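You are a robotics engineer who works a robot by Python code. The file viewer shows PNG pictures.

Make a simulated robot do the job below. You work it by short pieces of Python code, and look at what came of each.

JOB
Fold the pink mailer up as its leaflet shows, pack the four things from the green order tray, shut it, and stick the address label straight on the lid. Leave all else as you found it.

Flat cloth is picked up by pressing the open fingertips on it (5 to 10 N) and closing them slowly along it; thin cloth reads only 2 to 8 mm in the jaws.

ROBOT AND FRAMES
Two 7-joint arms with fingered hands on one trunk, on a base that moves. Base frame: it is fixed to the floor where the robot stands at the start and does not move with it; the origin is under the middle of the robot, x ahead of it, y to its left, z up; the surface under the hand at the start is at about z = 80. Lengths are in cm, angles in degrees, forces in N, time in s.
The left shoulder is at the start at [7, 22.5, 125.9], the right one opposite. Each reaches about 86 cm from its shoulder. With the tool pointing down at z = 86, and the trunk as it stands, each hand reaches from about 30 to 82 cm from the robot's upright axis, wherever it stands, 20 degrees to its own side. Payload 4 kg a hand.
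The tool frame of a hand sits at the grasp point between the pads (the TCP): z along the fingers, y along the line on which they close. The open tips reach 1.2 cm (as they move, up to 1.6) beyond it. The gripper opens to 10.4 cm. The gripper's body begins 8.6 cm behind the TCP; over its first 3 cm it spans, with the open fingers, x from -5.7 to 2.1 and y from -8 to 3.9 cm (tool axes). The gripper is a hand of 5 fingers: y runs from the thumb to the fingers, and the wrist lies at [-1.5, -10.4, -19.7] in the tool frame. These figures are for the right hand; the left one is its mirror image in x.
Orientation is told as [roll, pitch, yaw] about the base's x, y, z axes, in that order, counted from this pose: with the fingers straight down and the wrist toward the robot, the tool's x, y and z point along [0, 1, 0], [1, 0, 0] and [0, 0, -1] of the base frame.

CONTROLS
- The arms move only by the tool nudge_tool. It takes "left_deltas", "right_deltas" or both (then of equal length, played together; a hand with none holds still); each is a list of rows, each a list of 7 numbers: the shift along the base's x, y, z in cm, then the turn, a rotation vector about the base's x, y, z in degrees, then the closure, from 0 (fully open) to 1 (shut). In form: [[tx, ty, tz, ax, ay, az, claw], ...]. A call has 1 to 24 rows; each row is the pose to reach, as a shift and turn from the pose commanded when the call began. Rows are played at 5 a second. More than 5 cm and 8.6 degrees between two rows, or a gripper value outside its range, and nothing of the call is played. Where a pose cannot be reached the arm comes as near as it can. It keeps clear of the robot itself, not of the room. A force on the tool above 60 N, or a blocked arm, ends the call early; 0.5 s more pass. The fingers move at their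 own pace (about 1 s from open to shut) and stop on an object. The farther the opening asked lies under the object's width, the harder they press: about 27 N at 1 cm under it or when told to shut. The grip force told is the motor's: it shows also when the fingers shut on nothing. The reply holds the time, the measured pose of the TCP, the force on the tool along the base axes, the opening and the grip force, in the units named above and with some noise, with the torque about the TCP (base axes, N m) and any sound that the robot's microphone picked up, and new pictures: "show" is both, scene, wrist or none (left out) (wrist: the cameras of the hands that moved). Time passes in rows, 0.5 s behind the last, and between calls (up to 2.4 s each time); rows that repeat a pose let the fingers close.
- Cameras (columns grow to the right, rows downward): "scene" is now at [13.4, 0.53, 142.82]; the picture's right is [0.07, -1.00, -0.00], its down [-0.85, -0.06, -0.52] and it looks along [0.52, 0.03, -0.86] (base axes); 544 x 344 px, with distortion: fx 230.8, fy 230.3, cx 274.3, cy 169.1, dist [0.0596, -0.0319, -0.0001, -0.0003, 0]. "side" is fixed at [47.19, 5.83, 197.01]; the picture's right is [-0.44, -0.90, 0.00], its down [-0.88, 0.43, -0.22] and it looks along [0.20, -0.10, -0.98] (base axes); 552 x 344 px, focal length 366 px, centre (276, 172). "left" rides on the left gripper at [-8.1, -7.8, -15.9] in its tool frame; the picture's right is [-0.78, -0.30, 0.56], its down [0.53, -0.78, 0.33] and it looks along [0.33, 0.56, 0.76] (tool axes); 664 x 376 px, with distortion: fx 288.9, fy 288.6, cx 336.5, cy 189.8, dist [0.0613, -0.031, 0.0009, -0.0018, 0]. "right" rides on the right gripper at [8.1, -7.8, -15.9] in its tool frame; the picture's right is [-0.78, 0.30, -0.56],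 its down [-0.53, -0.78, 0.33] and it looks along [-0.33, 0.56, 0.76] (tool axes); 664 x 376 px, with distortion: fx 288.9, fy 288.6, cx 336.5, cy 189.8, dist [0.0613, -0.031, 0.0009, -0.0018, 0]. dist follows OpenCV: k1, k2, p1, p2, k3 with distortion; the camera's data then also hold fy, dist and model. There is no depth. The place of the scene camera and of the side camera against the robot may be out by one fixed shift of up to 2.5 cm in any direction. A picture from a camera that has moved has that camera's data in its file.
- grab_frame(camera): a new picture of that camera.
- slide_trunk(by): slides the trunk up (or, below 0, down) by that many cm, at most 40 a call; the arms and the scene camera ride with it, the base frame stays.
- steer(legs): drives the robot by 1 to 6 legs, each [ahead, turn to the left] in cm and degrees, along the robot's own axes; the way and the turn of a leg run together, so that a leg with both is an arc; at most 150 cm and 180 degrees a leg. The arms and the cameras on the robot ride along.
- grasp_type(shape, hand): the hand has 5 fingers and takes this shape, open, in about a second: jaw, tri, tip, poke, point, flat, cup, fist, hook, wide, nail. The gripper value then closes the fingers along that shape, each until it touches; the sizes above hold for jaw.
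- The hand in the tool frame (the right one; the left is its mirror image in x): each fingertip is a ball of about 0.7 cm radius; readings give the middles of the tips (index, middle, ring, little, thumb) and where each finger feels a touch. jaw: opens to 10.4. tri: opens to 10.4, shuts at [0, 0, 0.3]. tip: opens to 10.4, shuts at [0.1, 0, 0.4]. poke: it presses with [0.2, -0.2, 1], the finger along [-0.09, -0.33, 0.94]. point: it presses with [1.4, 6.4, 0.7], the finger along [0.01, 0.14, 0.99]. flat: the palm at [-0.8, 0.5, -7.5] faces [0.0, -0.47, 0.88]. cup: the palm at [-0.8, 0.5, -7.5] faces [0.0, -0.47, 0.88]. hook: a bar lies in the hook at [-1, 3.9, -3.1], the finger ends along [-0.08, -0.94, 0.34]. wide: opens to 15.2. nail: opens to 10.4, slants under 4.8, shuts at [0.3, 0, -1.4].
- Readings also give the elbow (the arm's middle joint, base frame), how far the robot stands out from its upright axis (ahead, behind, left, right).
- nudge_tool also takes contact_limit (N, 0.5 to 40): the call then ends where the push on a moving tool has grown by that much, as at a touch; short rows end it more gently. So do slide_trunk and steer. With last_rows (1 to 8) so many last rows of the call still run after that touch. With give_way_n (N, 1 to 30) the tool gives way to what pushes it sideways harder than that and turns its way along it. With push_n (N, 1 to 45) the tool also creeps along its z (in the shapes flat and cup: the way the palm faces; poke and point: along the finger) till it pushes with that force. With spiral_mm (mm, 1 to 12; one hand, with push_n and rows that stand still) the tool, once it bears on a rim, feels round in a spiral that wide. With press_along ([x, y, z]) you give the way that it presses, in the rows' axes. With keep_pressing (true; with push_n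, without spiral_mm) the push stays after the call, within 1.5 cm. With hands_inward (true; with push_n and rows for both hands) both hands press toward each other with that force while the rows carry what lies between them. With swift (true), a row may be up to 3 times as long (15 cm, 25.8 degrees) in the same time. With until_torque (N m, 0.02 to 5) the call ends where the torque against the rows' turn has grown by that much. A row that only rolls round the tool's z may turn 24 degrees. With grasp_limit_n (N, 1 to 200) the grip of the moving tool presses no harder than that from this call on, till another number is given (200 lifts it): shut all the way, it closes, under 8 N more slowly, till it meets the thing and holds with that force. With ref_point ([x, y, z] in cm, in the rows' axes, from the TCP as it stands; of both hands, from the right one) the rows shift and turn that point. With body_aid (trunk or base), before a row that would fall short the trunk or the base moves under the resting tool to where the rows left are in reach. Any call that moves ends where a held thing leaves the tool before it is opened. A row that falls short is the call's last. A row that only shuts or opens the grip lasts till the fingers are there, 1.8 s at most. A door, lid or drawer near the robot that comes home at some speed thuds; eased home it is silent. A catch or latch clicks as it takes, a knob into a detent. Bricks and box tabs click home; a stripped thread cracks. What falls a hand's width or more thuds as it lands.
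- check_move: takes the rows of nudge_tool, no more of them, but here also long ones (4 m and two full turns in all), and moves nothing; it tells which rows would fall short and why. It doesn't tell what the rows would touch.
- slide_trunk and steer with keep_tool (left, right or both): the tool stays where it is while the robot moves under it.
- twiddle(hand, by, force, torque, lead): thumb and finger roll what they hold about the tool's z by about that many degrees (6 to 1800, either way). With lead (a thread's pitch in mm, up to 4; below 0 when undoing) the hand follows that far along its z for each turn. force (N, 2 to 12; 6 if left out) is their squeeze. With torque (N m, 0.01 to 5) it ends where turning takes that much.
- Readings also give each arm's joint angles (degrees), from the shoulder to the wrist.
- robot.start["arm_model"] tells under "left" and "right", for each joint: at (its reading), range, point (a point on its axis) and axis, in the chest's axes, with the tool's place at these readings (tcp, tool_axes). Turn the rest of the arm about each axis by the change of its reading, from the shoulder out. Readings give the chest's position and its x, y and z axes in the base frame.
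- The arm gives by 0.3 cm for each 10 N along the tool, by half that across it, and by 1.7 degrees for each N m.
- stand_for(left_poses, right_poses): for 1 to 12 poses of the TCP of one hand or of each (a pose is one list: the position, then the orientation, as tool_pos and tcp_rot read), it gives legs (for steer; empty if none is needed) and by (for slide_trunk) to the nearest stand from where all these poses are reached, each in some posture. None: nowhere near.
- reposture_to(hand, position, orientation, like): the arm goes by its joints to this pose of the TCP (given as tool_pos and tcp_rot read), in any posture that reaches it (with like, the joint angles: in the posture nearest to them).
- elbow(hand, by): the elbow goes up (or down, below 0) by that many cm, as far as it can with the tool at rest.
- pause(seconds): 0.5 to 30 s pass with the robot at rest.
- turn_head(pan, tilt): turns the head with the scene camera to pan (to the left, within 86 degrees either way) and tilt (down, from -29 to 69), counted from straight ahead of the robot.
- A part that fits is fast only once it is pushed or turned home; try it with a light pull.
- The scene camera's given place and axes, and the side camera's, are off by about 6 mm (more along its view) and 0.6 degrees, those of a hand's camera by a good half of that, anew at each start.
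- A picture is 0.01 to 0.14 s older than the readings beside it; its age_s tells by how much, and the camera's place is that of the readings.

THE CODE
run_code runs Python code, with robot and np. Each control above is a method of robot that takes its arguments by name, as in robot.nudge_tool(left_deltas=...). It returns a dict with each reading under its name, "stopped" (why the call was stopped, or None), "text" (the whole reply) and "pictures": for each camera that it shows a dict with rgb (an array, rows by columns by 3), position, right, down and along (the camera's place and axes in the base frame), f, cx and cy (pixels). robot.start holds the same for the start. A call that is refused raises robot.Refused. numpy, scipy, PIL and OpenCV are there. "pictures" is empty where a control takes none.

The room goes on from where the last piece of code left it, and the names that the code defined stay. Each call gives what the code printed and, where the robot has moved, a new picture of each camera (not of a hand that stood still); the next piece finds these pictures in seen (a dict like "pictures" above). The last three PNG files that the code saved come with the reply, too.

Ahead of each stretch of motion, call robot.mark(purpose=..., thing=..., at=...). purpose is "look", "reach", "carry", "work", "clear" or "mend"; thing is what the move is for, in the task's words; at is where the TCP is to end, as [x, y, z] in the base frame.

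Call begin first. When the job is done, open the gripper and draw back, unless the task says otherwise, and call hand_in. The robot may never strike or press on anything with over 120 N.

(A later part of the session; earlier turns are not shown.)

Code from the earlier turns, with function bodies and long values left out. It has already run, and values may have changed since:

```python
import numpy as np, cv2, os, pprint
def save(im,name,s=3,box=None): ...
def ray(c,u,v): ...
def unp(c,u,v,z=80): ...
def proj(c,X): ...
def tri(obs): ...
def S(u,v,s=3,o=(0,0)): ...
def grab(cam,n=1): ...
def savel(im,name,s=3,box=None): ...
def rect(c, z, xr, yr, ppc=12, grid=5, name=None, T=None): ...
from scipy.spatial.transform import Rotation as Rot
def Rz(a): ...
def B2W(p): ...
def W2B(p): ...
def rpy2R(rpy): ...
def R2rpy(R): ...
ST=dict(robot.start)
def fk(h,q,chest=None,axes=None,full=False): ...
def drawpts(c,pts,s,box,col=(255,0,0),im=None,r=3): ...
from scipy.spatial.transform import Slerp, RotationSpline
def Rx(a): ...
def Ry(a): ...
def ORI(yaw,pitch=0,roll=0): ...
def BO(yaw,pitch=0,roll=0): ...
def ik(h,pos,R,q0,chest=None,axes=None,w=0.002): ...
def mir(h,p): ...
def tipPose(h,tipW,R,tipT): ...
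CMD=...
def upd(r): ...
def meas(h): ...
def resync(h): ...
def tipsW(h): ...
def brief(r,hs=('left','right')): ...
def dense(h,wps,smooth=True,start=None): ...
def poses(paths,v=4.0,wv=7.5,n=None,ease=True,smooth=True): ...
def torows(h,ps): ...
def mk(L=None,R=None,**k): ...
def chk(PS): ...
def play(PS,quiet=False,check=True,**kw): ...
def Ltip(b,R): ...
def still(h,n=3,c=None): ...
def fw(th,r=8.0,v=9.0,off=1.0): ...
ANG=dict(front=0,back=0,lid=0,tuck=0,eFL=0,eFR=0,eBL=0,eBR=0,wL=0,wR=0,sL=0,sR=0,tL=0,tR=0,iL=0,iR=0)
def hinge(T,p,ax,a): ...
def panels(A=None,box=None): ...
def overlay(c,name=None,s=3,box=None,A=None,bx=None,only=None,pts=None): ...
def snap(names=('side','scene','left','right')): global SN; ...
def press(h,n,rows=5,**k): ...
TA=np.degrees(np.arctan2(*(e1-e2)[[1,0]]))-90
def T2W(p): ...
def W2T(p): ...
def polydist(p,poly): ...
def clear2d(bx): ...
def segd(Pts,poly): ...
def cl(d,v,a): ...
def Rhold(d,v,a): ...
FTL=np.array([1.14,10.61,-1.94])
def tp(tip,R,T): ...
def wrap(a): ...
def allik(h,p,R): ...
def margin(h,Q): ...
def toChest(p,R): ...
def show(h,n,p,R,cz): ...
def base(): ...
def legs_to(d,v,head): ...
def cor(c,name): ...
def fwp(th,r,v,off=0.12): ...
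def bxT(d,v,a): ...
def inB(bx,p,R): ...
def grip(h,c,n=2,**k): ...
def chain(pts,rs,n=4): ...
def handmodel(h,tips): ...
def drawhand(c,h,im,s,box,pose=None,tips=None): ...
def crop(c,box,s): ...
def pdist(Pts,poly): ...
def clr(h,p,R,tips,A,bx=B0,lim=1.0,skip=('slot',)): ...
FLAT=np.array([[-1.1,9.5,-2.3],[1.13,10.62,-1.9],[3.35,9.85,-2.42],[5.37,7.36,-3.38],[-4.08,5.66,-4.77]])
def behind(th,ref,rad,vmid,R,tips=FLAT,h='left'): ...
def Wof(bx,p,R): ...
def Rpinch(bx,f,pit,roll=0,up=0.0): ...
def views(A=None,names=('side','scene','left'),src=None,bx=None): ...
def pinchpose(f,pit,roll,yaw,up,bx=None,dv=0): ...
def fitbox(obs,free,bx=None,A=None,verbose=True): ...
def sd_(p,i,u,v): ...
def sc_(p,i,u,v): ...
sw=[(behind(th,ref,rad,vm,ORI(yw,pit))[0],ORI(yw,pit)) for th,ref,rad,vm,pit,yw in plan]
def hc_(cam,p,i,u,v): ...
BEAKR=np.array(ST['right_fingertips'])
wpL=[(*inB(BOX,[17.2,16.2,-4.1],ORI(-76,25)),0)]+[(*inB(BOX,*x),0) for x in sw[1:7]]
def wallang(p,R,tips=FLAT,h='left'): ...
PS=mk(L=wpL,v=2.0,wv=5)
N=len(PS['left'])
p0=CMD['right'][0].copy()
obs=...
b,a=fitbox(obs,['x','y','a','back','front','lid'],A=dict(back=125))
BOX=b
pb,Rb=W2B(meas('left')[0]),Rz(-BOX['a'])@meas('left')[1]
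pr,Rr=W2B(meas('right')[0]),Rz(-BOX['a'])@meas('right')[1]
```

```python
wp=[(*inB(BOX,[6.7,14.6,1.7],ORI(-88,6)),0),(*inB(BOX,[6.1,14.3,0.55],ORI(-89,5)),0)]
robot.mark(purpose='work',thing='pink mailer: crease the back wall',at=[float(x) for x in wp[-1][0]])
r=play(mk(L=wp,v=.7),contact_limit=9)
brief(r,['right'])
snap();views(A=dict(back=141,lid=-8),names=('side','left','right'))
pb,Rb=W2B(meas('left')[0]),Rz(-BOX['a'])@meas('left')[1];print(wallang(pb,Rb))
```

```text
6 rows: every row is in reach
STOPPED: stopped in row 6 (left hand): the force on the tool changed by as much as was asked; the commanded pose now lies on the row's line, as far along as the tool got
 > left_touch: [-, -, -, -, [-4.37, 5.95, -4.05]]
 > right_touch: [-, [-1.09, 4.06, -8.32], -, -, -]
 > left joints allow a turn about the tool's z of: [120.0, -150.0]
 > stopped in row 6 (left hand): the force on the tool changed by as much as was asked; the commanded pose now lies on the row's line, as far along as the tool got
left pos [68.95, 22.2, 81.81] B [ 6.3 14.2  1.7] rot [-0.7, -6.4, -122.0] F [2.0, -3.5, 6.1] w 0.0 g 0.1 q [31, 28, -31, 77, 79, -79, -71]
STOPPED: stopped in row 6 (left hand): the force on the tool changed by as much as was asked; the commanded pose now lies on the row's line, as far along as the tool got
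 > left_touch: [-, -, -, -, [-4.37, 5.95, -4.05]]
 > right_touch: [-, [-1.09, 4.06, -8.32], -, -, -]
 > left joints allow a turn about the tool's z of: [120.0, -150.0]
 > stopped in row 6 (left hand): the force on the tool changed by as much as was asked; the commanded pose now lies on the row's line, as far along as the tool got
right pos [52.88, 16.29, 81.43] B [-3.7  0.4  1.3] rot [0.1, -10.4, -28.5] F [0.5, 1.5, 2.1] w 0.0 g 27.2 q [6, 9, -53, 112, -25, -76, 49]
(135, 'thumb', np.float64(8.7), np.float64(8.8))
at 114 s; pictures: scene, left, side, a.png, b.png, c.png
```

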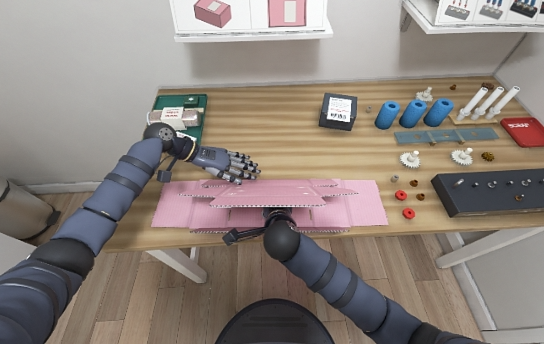

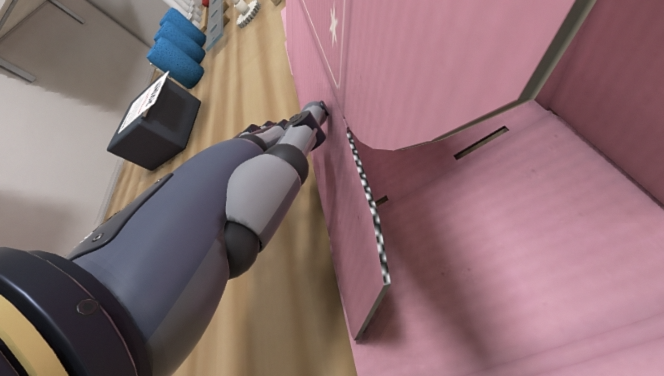

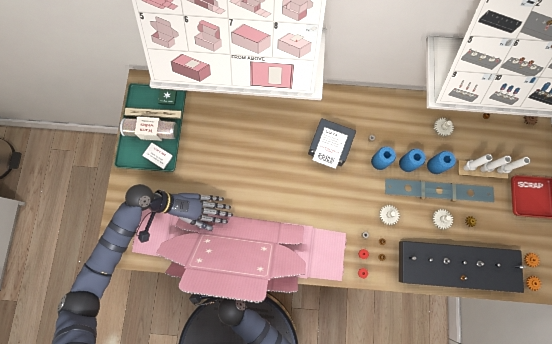

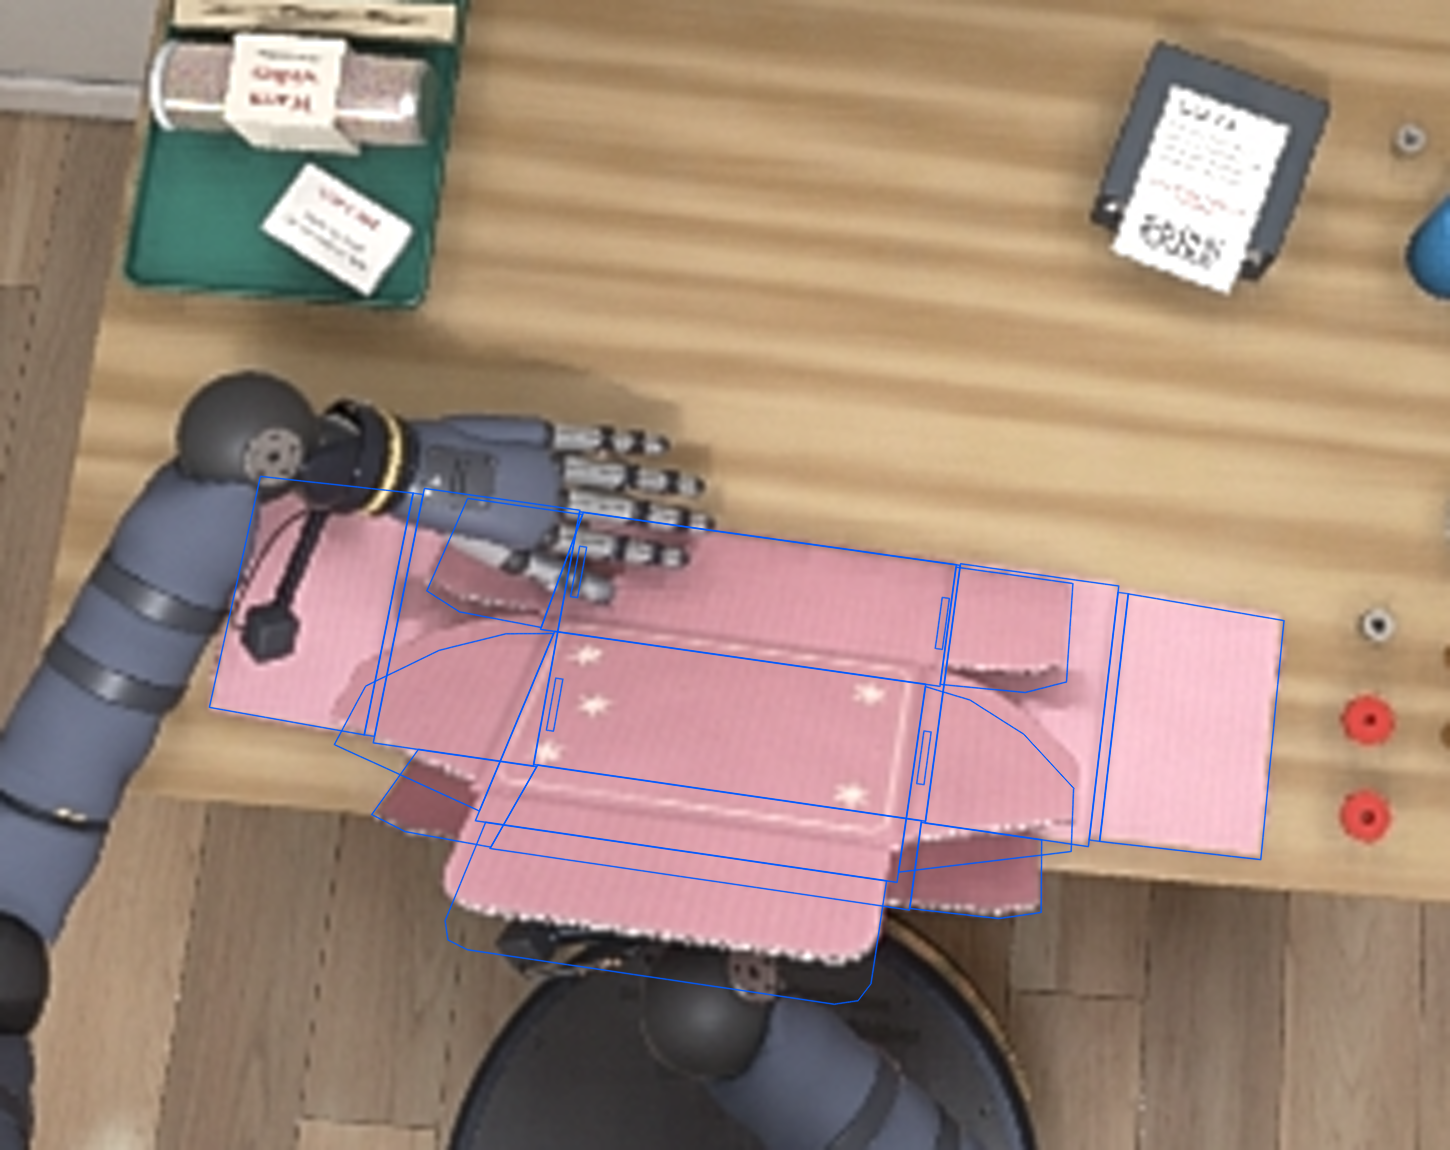

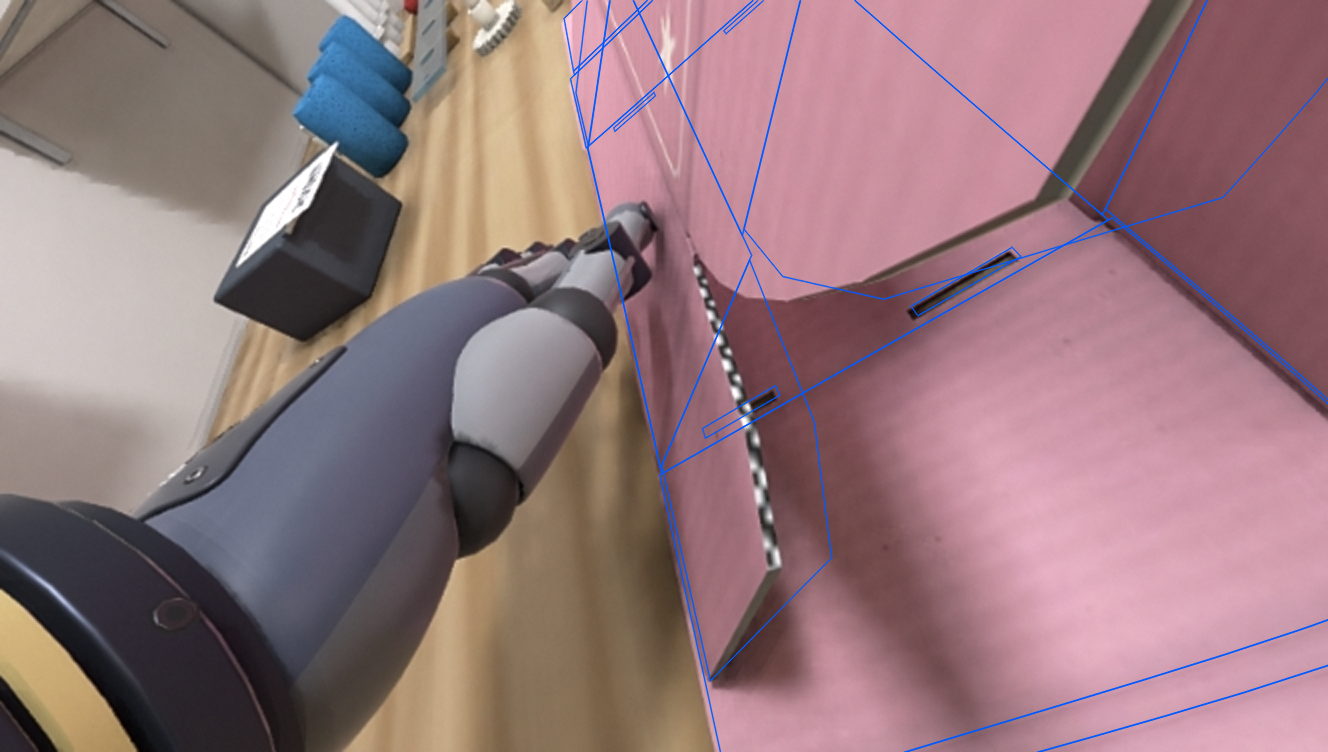

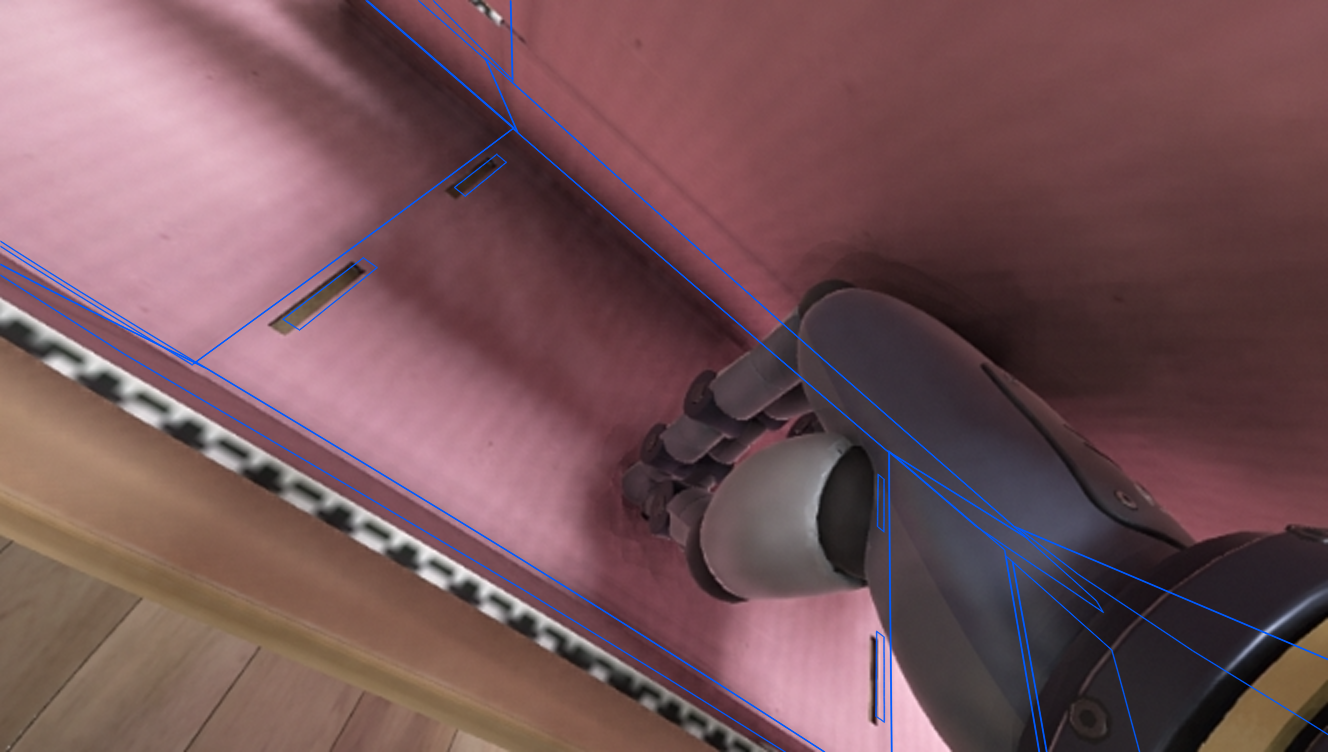

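```python
resync('right');resync('left')
for th in(50,58):
  for yaw,pit in((-90,25),(-96,22),(-100,20),(-100,14),(-105,20)):
    for rad in(6,7.5):
        R=ORI(yaw,pit);p,l=behind(th,4,rad,-2.5,R)
        W=inB(BOX,p,R);Q=allik('left',*toChest(*W));Q=Q[Q[:,5]<0] if len(Q) else Q
        print(th,yaw,pit,rad,p.round(1),l,(p+R@FLAT[4]).round(1),clr('left',p,R,FLAT,dict(back=th),lim=.7),'m',margin('left',Q).max().round() if len(Q) else None)
```

```text
50 -90 25 6 [16.6  6.3 -2.5] thumb [12.5  3.2  4.2] {'back': (0.1, 'thumb'), 'eBL': (0.3, 'wrist'), 'wL': (-1.1, 'wrist')} m None
50 -90 25 7.5 [17.6  6.3 -1.4] thumb [13.5  3.2  5.3] {'back': (0.1, 'thumb'), 'wL': (-1.8, 'wrist')} m None
50 -96 22 6 [17.   6.7 -2.4] thumb [12.6  3.7  4.2] {'back': (0.1, 'thumb'), 'wL': (-1.6, 'wrist')} m None
50 -96 22 7.5 [17.9  6.7 -1.2] thumb [13.5  3.7  5.3] {'back': (0.1, 'thumb'), 'wL': (-1.8, 'wrist')} m None
50 -100 20 6 [17.2  6.9 -2.2] thumb [12.6  4.   4.2] {'back': (0.1, 'thumb'), 'wL': (-1.5, 'wrist')} m None
50 -100 20 7.5 [18.2  6.9 -1.1] thumb [13.5  4.   5.3] {'back': (0.1, 'thumb'), 'wL': (-1.5, 'wrist')} m None
50 -100 14 6 [17.3  7.4 -1.8] thumb [12.6  3.8  4.2] {'back': (0.1, 'thumb'), 'wL': (-3.0, 'wrist')} m None
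50 -100 14 7.5 [18.3  7.4 -0.7] thumb [13.5  3.8  5.3] {'back': (0.1, 'thumb'), 'wL': (-3.0, 'wrist')} m None
50 -105 20 6 [17.5  6.8 -2.3] thumb [12.6  4.3  4.2] {'back': (0.1, 'thumb'), 'wL': (-0.6, 'wrist')} m None
50 -105 20 7.5 [18.4  6.8 -1.1] thumb [13.5  4.3  5.3] {'back': (0.1, 'thumb'), 'wL': (-0.6, 'wrist')} m None
58 -90 25 6 [16.   6.3 -1.9] thumb [12.   3.2  4.8] {'back': (0.1, 'thumb'), 'wL': (-0.3, 'wrist')} m None
58 -90 25 7.5 [16.8  6.3 -0.7] thumb [12.8  3.2  6.1] {'back': (0.1, 'thumb'), 'wL': (-1.0, 'wrist')} m None
58 -96 22 6 [16.4  6.7 -1.8] thumb [12.   3.7  4.8] {'back': (0.1, 'thumb'), 'wL': (-0.3, 'wrist')} m None
58 -96 22 7.5 [17.2  6.7 -0.5] thumb [12.8  3.7  6.1] {'back': (0.1, 'thumb'), 'wL': (-0.5, 'wrist')} m None
58 -100 20 6 [16.6  6.9 -1.6] thumb [12.   4.   4.8] {'back': (0.1, 'thumb'), 'wL': (0.0, 'wrist')} m None
58 -100 20 7.5 [17.4  6.9 -0.4] thumb [12.8  4.   6. ] {'back': (0.1, 'thumb'), 'wL': (0.0, 'wrist')} m None
58 -100 14 6 [16.7  7.4 -1.2] thumb [12.   3.8  4.8] {'back': (0.1, 'thumb'), 'wL': (-1.6, 'wrist')} m None
58 -100 14 7.5 [17.5  7.4  0.1] thumb [12.8  3.8  6.1] {'back': (0.1, 'thumb'), 'wL': (-1.6, 'wrist')} m None
58 -105 20 6 [16.9  6.8 -1.6] thumb [12.   4.3  4.8] {'back': (0.1, 'thumb')} m None
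58 -105 20 7.5 [17.7  6.8 -0.4] thumb [12.8  4.3  6. ] {'back': (0.1, 'thumb')} m None
at 114 s; pictures: none, as the robot has not moved
```

```python
ws=[]
for th,rad,vm,yaw,pit in((112,8.3,5,-88,10),(88,8.3,5.5,-86,18),(64,8.2,6.5,-82,23),(46,8.0,8.5,-78,24)):
    R=ORI(yaw,pit);p,l=behind(th,4,rad,vm,R);ws.append((p,R));print(th,p.round(1),l,clr('left',p,R,FLAT,dict(back=th),lim=.7))
wpL=[(*inB(BOX,*x),0) for x in ws]
robot.mark(purpose='clear',thing='pink mailer: ease the back wall off',at=[float(x) for x in wpL[-1][0]])
PS=mk(L=wpL,v=2.2,wv=5);N=len(PS['left']);p0=CMD['right'][0].copy()
PS['right']=[(p0+[0,0,-.6*min(1,(i+1)/2)],CMD['right'][1],1) for i in range(N)]
r=play(PS)
snap();views(A=dict(back=58),names=('side','left','scene'))
```

```text
112 [ 9.7 15.1  2.7] thumb {'back': (0.1, 'thumb'), 'eBL': (0.6, 'thumb')}
88 [13.  14.9  2.2] thumb {'back': (0.1, 'thumb'), 'eBL': (0.4, 'thumb')}
64 [16.  15.3  0.6] thumb {'back': (0.1, 'thumb'), 'eBL': (0.2, 'thumb')}
46 [16.  17.   0.1] index {'back': (0.2, 'index'), 'lid': (0.2, 'index'), 'eBL': (-1.4, 'thumb'), 'wL': (-0.6, 'index')}
8 rows: every row is in reach
 > left joints allow a turn about the tool's z of: [10.0, -210.0]
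 > right joints allow a turn about the tool's z of: [30.0, -270.0]
left pos [78.44, 19.43, 79.62] B [15.8 17.2 -0.5] rot [1.1, -22.7, -112.5] F [0.0, -0.1, 0.1] w 0.0 g 0.0 q [42, 20, -21, 38, 90, -76, -97]
right pos [52.9, 16.33, 81.35] B [-3.7  0.4  1.2] rot [0.2, -10.4, -28.5] F [-4.6, 1.1, 12.2] w 0.0 g 27.6 q [6, 9, -53, 111, -25, -76, 49]
at 117 s; pictures: scene, left, side, a.png, b.png, c.png
```

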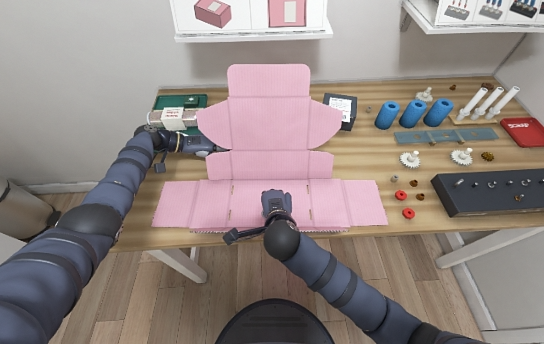

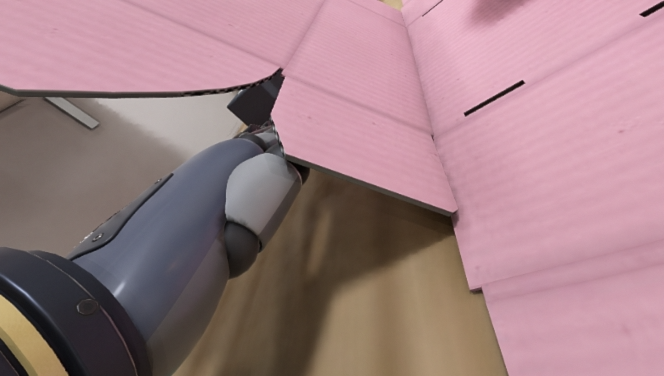

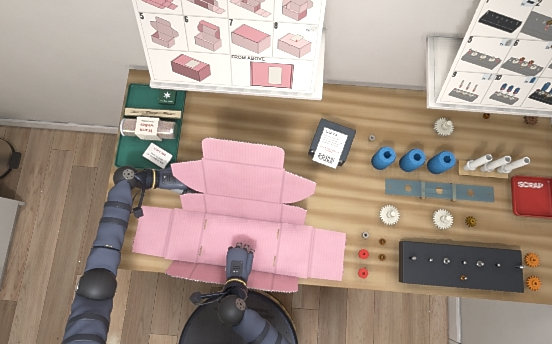

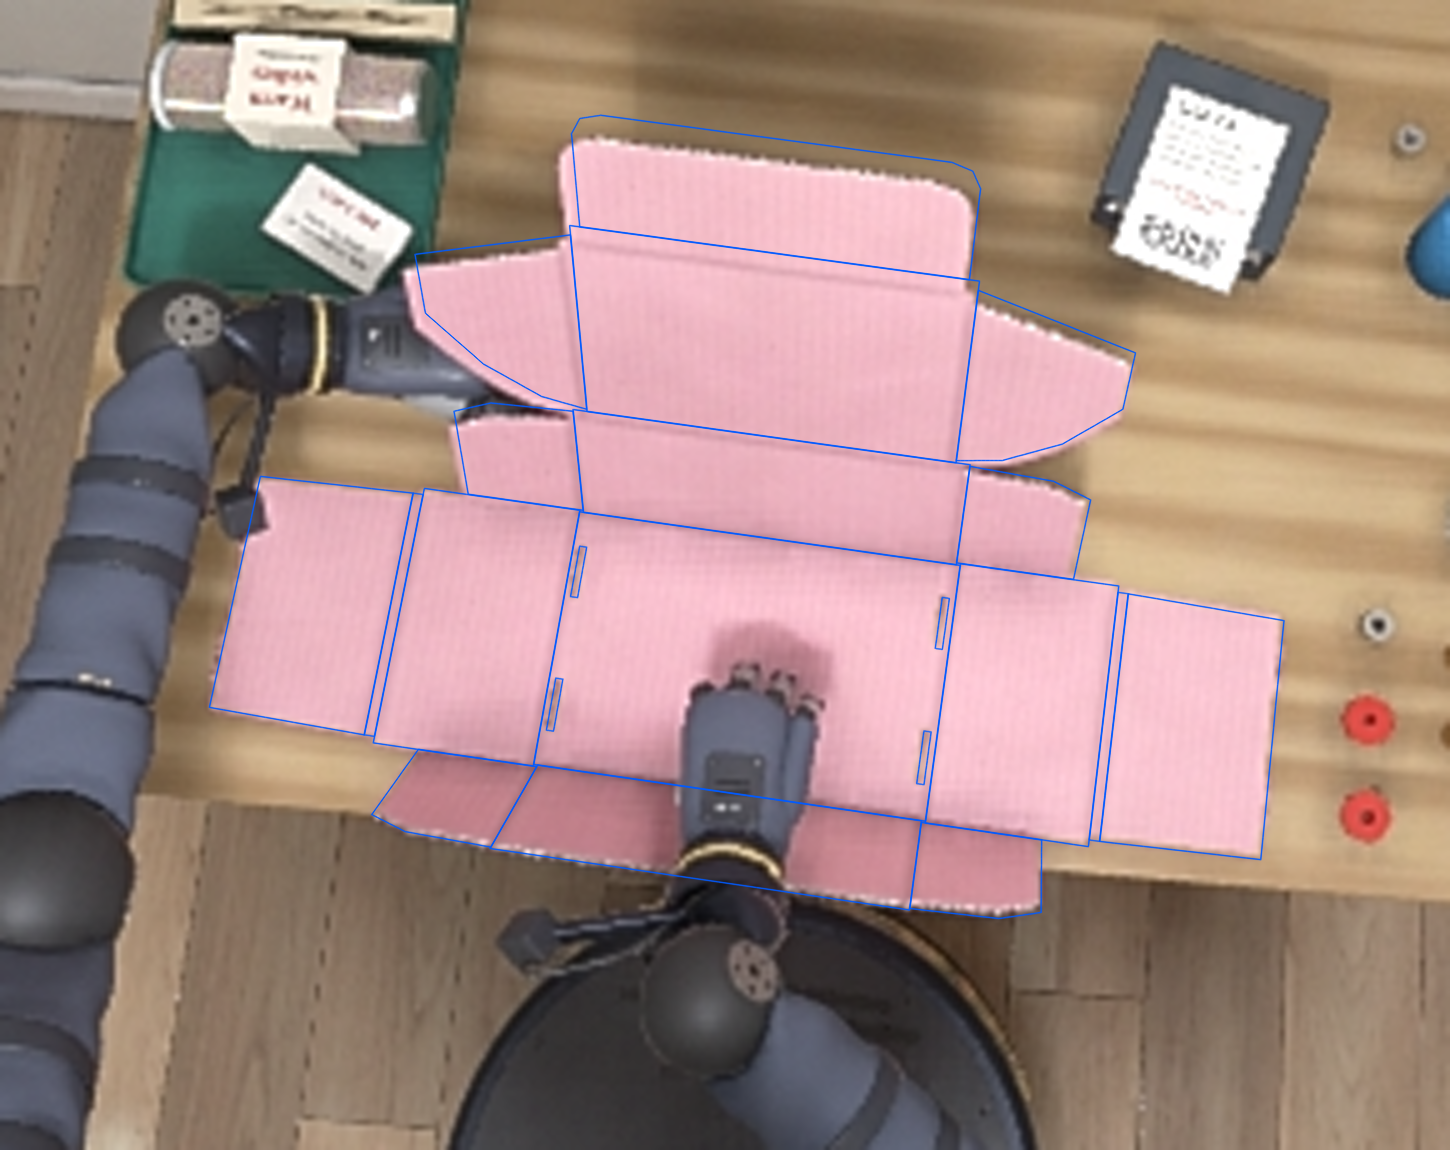

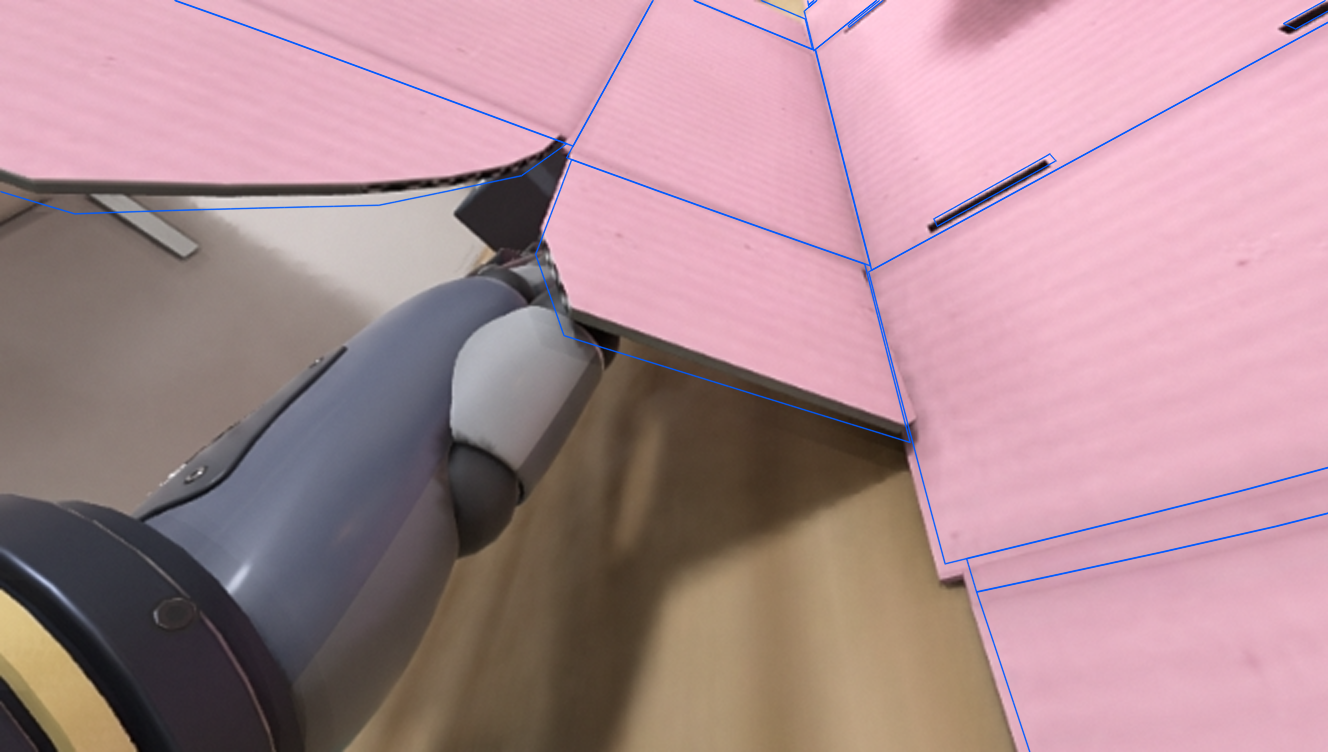

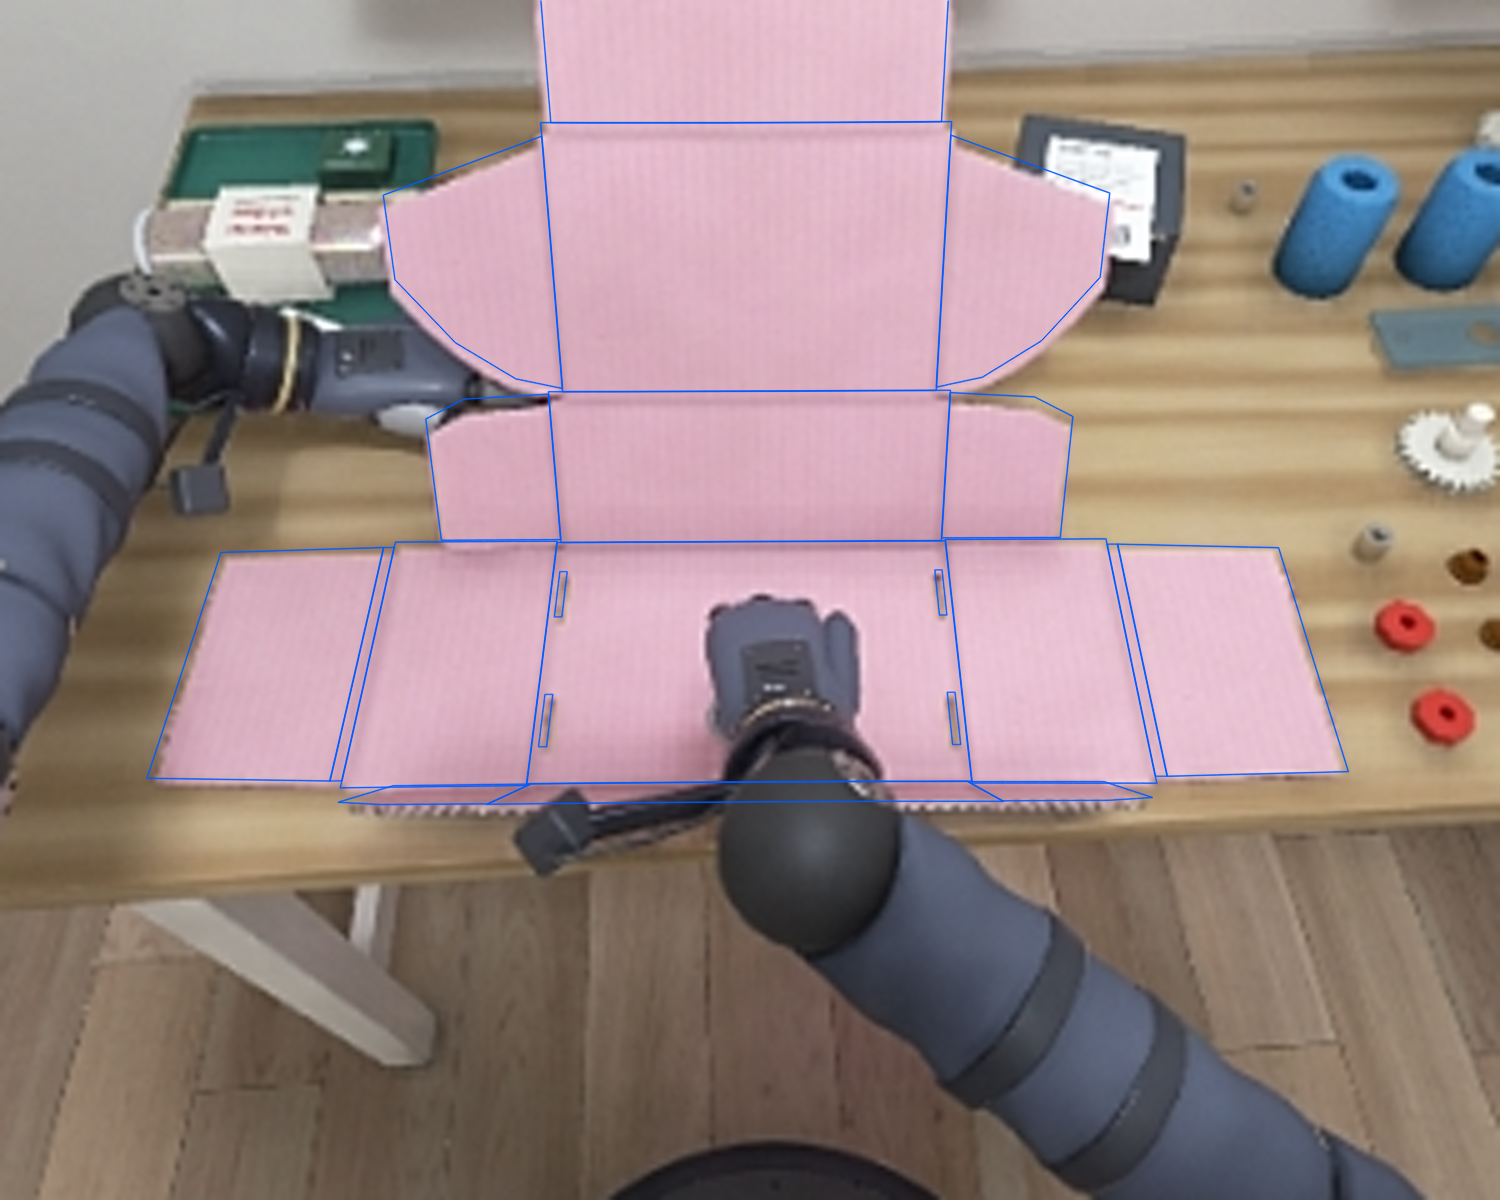

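```python
ANG['back']=60
for pit in(3,0,-5):
    for u in(-6,-6.5,-7,-7.3):
        print(pit,u,clr('right',np.array([u,3,1.5]),ORI(0,pit),BEAKR,dict(front=64),lim=1.5,skip=('slot','floor')))
B1=bxT(5.0,-44.0,TA)
for pit in(3,0,-5):
    Q=allik('right',*toChest(*inB(B1,[-7,3,1.5],ORI(0,pit))));Q=Q[Q[:,5]<0];i=margin('right',Q).argmax();print(pit,Q[i].round(),margin('right',Q).max())
print(ST['chest position'],W2T(ST['chest position']))
```

```text
3 -6 {'front': (0.7, 'thumb'), 'table': (0.3, 'middle')}
3 -6.5 {'front': (0.3, 'thumb'), 'table': (0.3, 'middle')}
3 -7 {'front': (-0.2, 'thumb'), 'table': (0.3, 'middle')}
3 -7.3 {'front': (-0.4, 'thumb'), 'table': (0.3, 'middle')}
0 -6 {'front': (1.0, 'thumb'), 'table': (0.3, 'middle')}
0 -6.5 {'front': (0.6, 'thumb'), 'table': (0.3, 'middle')}
0 -7 {'front': (0.1, 'thumb'), 'table': (0.3, 'middle')}
0 -7.3 {'front': (-0.1, 'thumb'), 'table': (0.3, 'middle')}
-5 -6 {'front': (1.1, 'index'), 'table': (0.3, 'middle')}
-5 -6.5 {'front': (0.6, 'index'), 'table': (0.3, 'middle')}
-5 -7 {'front': (0.2, 'index'), 'table': (0.3, 'middle')}
-5 -7.3 {'front': (-0.1, 'index'), 'table': (0.3, 'middle')}
3 [ -1.   6. -60. 118. -30. -88.  51.   7. -25. -33.] 25.78631032011856
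0 [ -2.   4. -57. 118. -28. -89.  48.   7. -23. -33.] 25.63319826925276
-5 [  71.    7. -120.  117.   30.  -88.  122.   38.  -25.  -11.] 26.642299274715285
[16.99, 38.8, 123.95] [-35.24 -42.34  43.95]
at 117 s; pictures: none, as the robot has not moved
```

```python
def lerp(a,b,t):
    return (a[0]+(b[0]-a[0])*t,Slerp([0,1],Rot.from_matrix([a[1],b[1]]))(t).as_matrix(),a[2]+(b[2]-a[2])*t)
a1=B2W([-7.1,3.3,1.65]);a2=a1+Rz(TA)@np.array([-5.9,0,0])
wpR=[(B2W([-4.2,.8,1.8]),BO(0,7),1),(a1,BO(1,-2),1),(a2,BO(2,-2),1)]
robot.mark(purpose='carry',thing='pink mailer: draw it to the table edge',at=[float(x) for x in a2])
PS=mk(R=wpR,v=1.6,wv=4);N=len(PS['right'])
resync('left');l0=tuple(CMD['left']);l2=(*inB(B1,*tp([19.5,14,5.6],ORI(-84,21),FTL)),0)
PS['left']=[]
for i,(p,R,c) in enumerate(PS['right']):
    t=np.clip((W2T(a1)[0]-W2T(p)[0])/5.9,0,1);PS['left'].append(lerp(l0,l2,t))
print(W2T(l0[0]),W2T(l2[0]))
r=play(PS)
snap();views(bx=B1,names=('side','left','scene'))
```

```text
[ 27.56 -27.93  -0.38] [ 22.4  -20.96   0.14]
10 rows: every row is in reach
 > left joints allow a turn about the tool's z of: [50.0, -270.0]
 > right joints allow a turn about the tool's z of: [20.0, -270.0]
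right pos [46.59, 23.82, 81.68] B [-13.1   3.1   1.5] rot [0.1, 2.6, -32.2] F [-0.4, -0.2, 0.4] w 0.0 g 26.9 q [0, 3, -58, 117, -27, -93, 49]
left pos [77.49, 27.91, 80.35] B [10.2 23.7  0.2] rot [-0.4, -21.2, -114.4] F [-0.7, -0.4, -0.4] w 0.0 g 0.1 q [33, 29, -18, 53, 93, -82, -94]
at 120 s; pictures: scene, right, left, side, a.png, b.png, c.png
```

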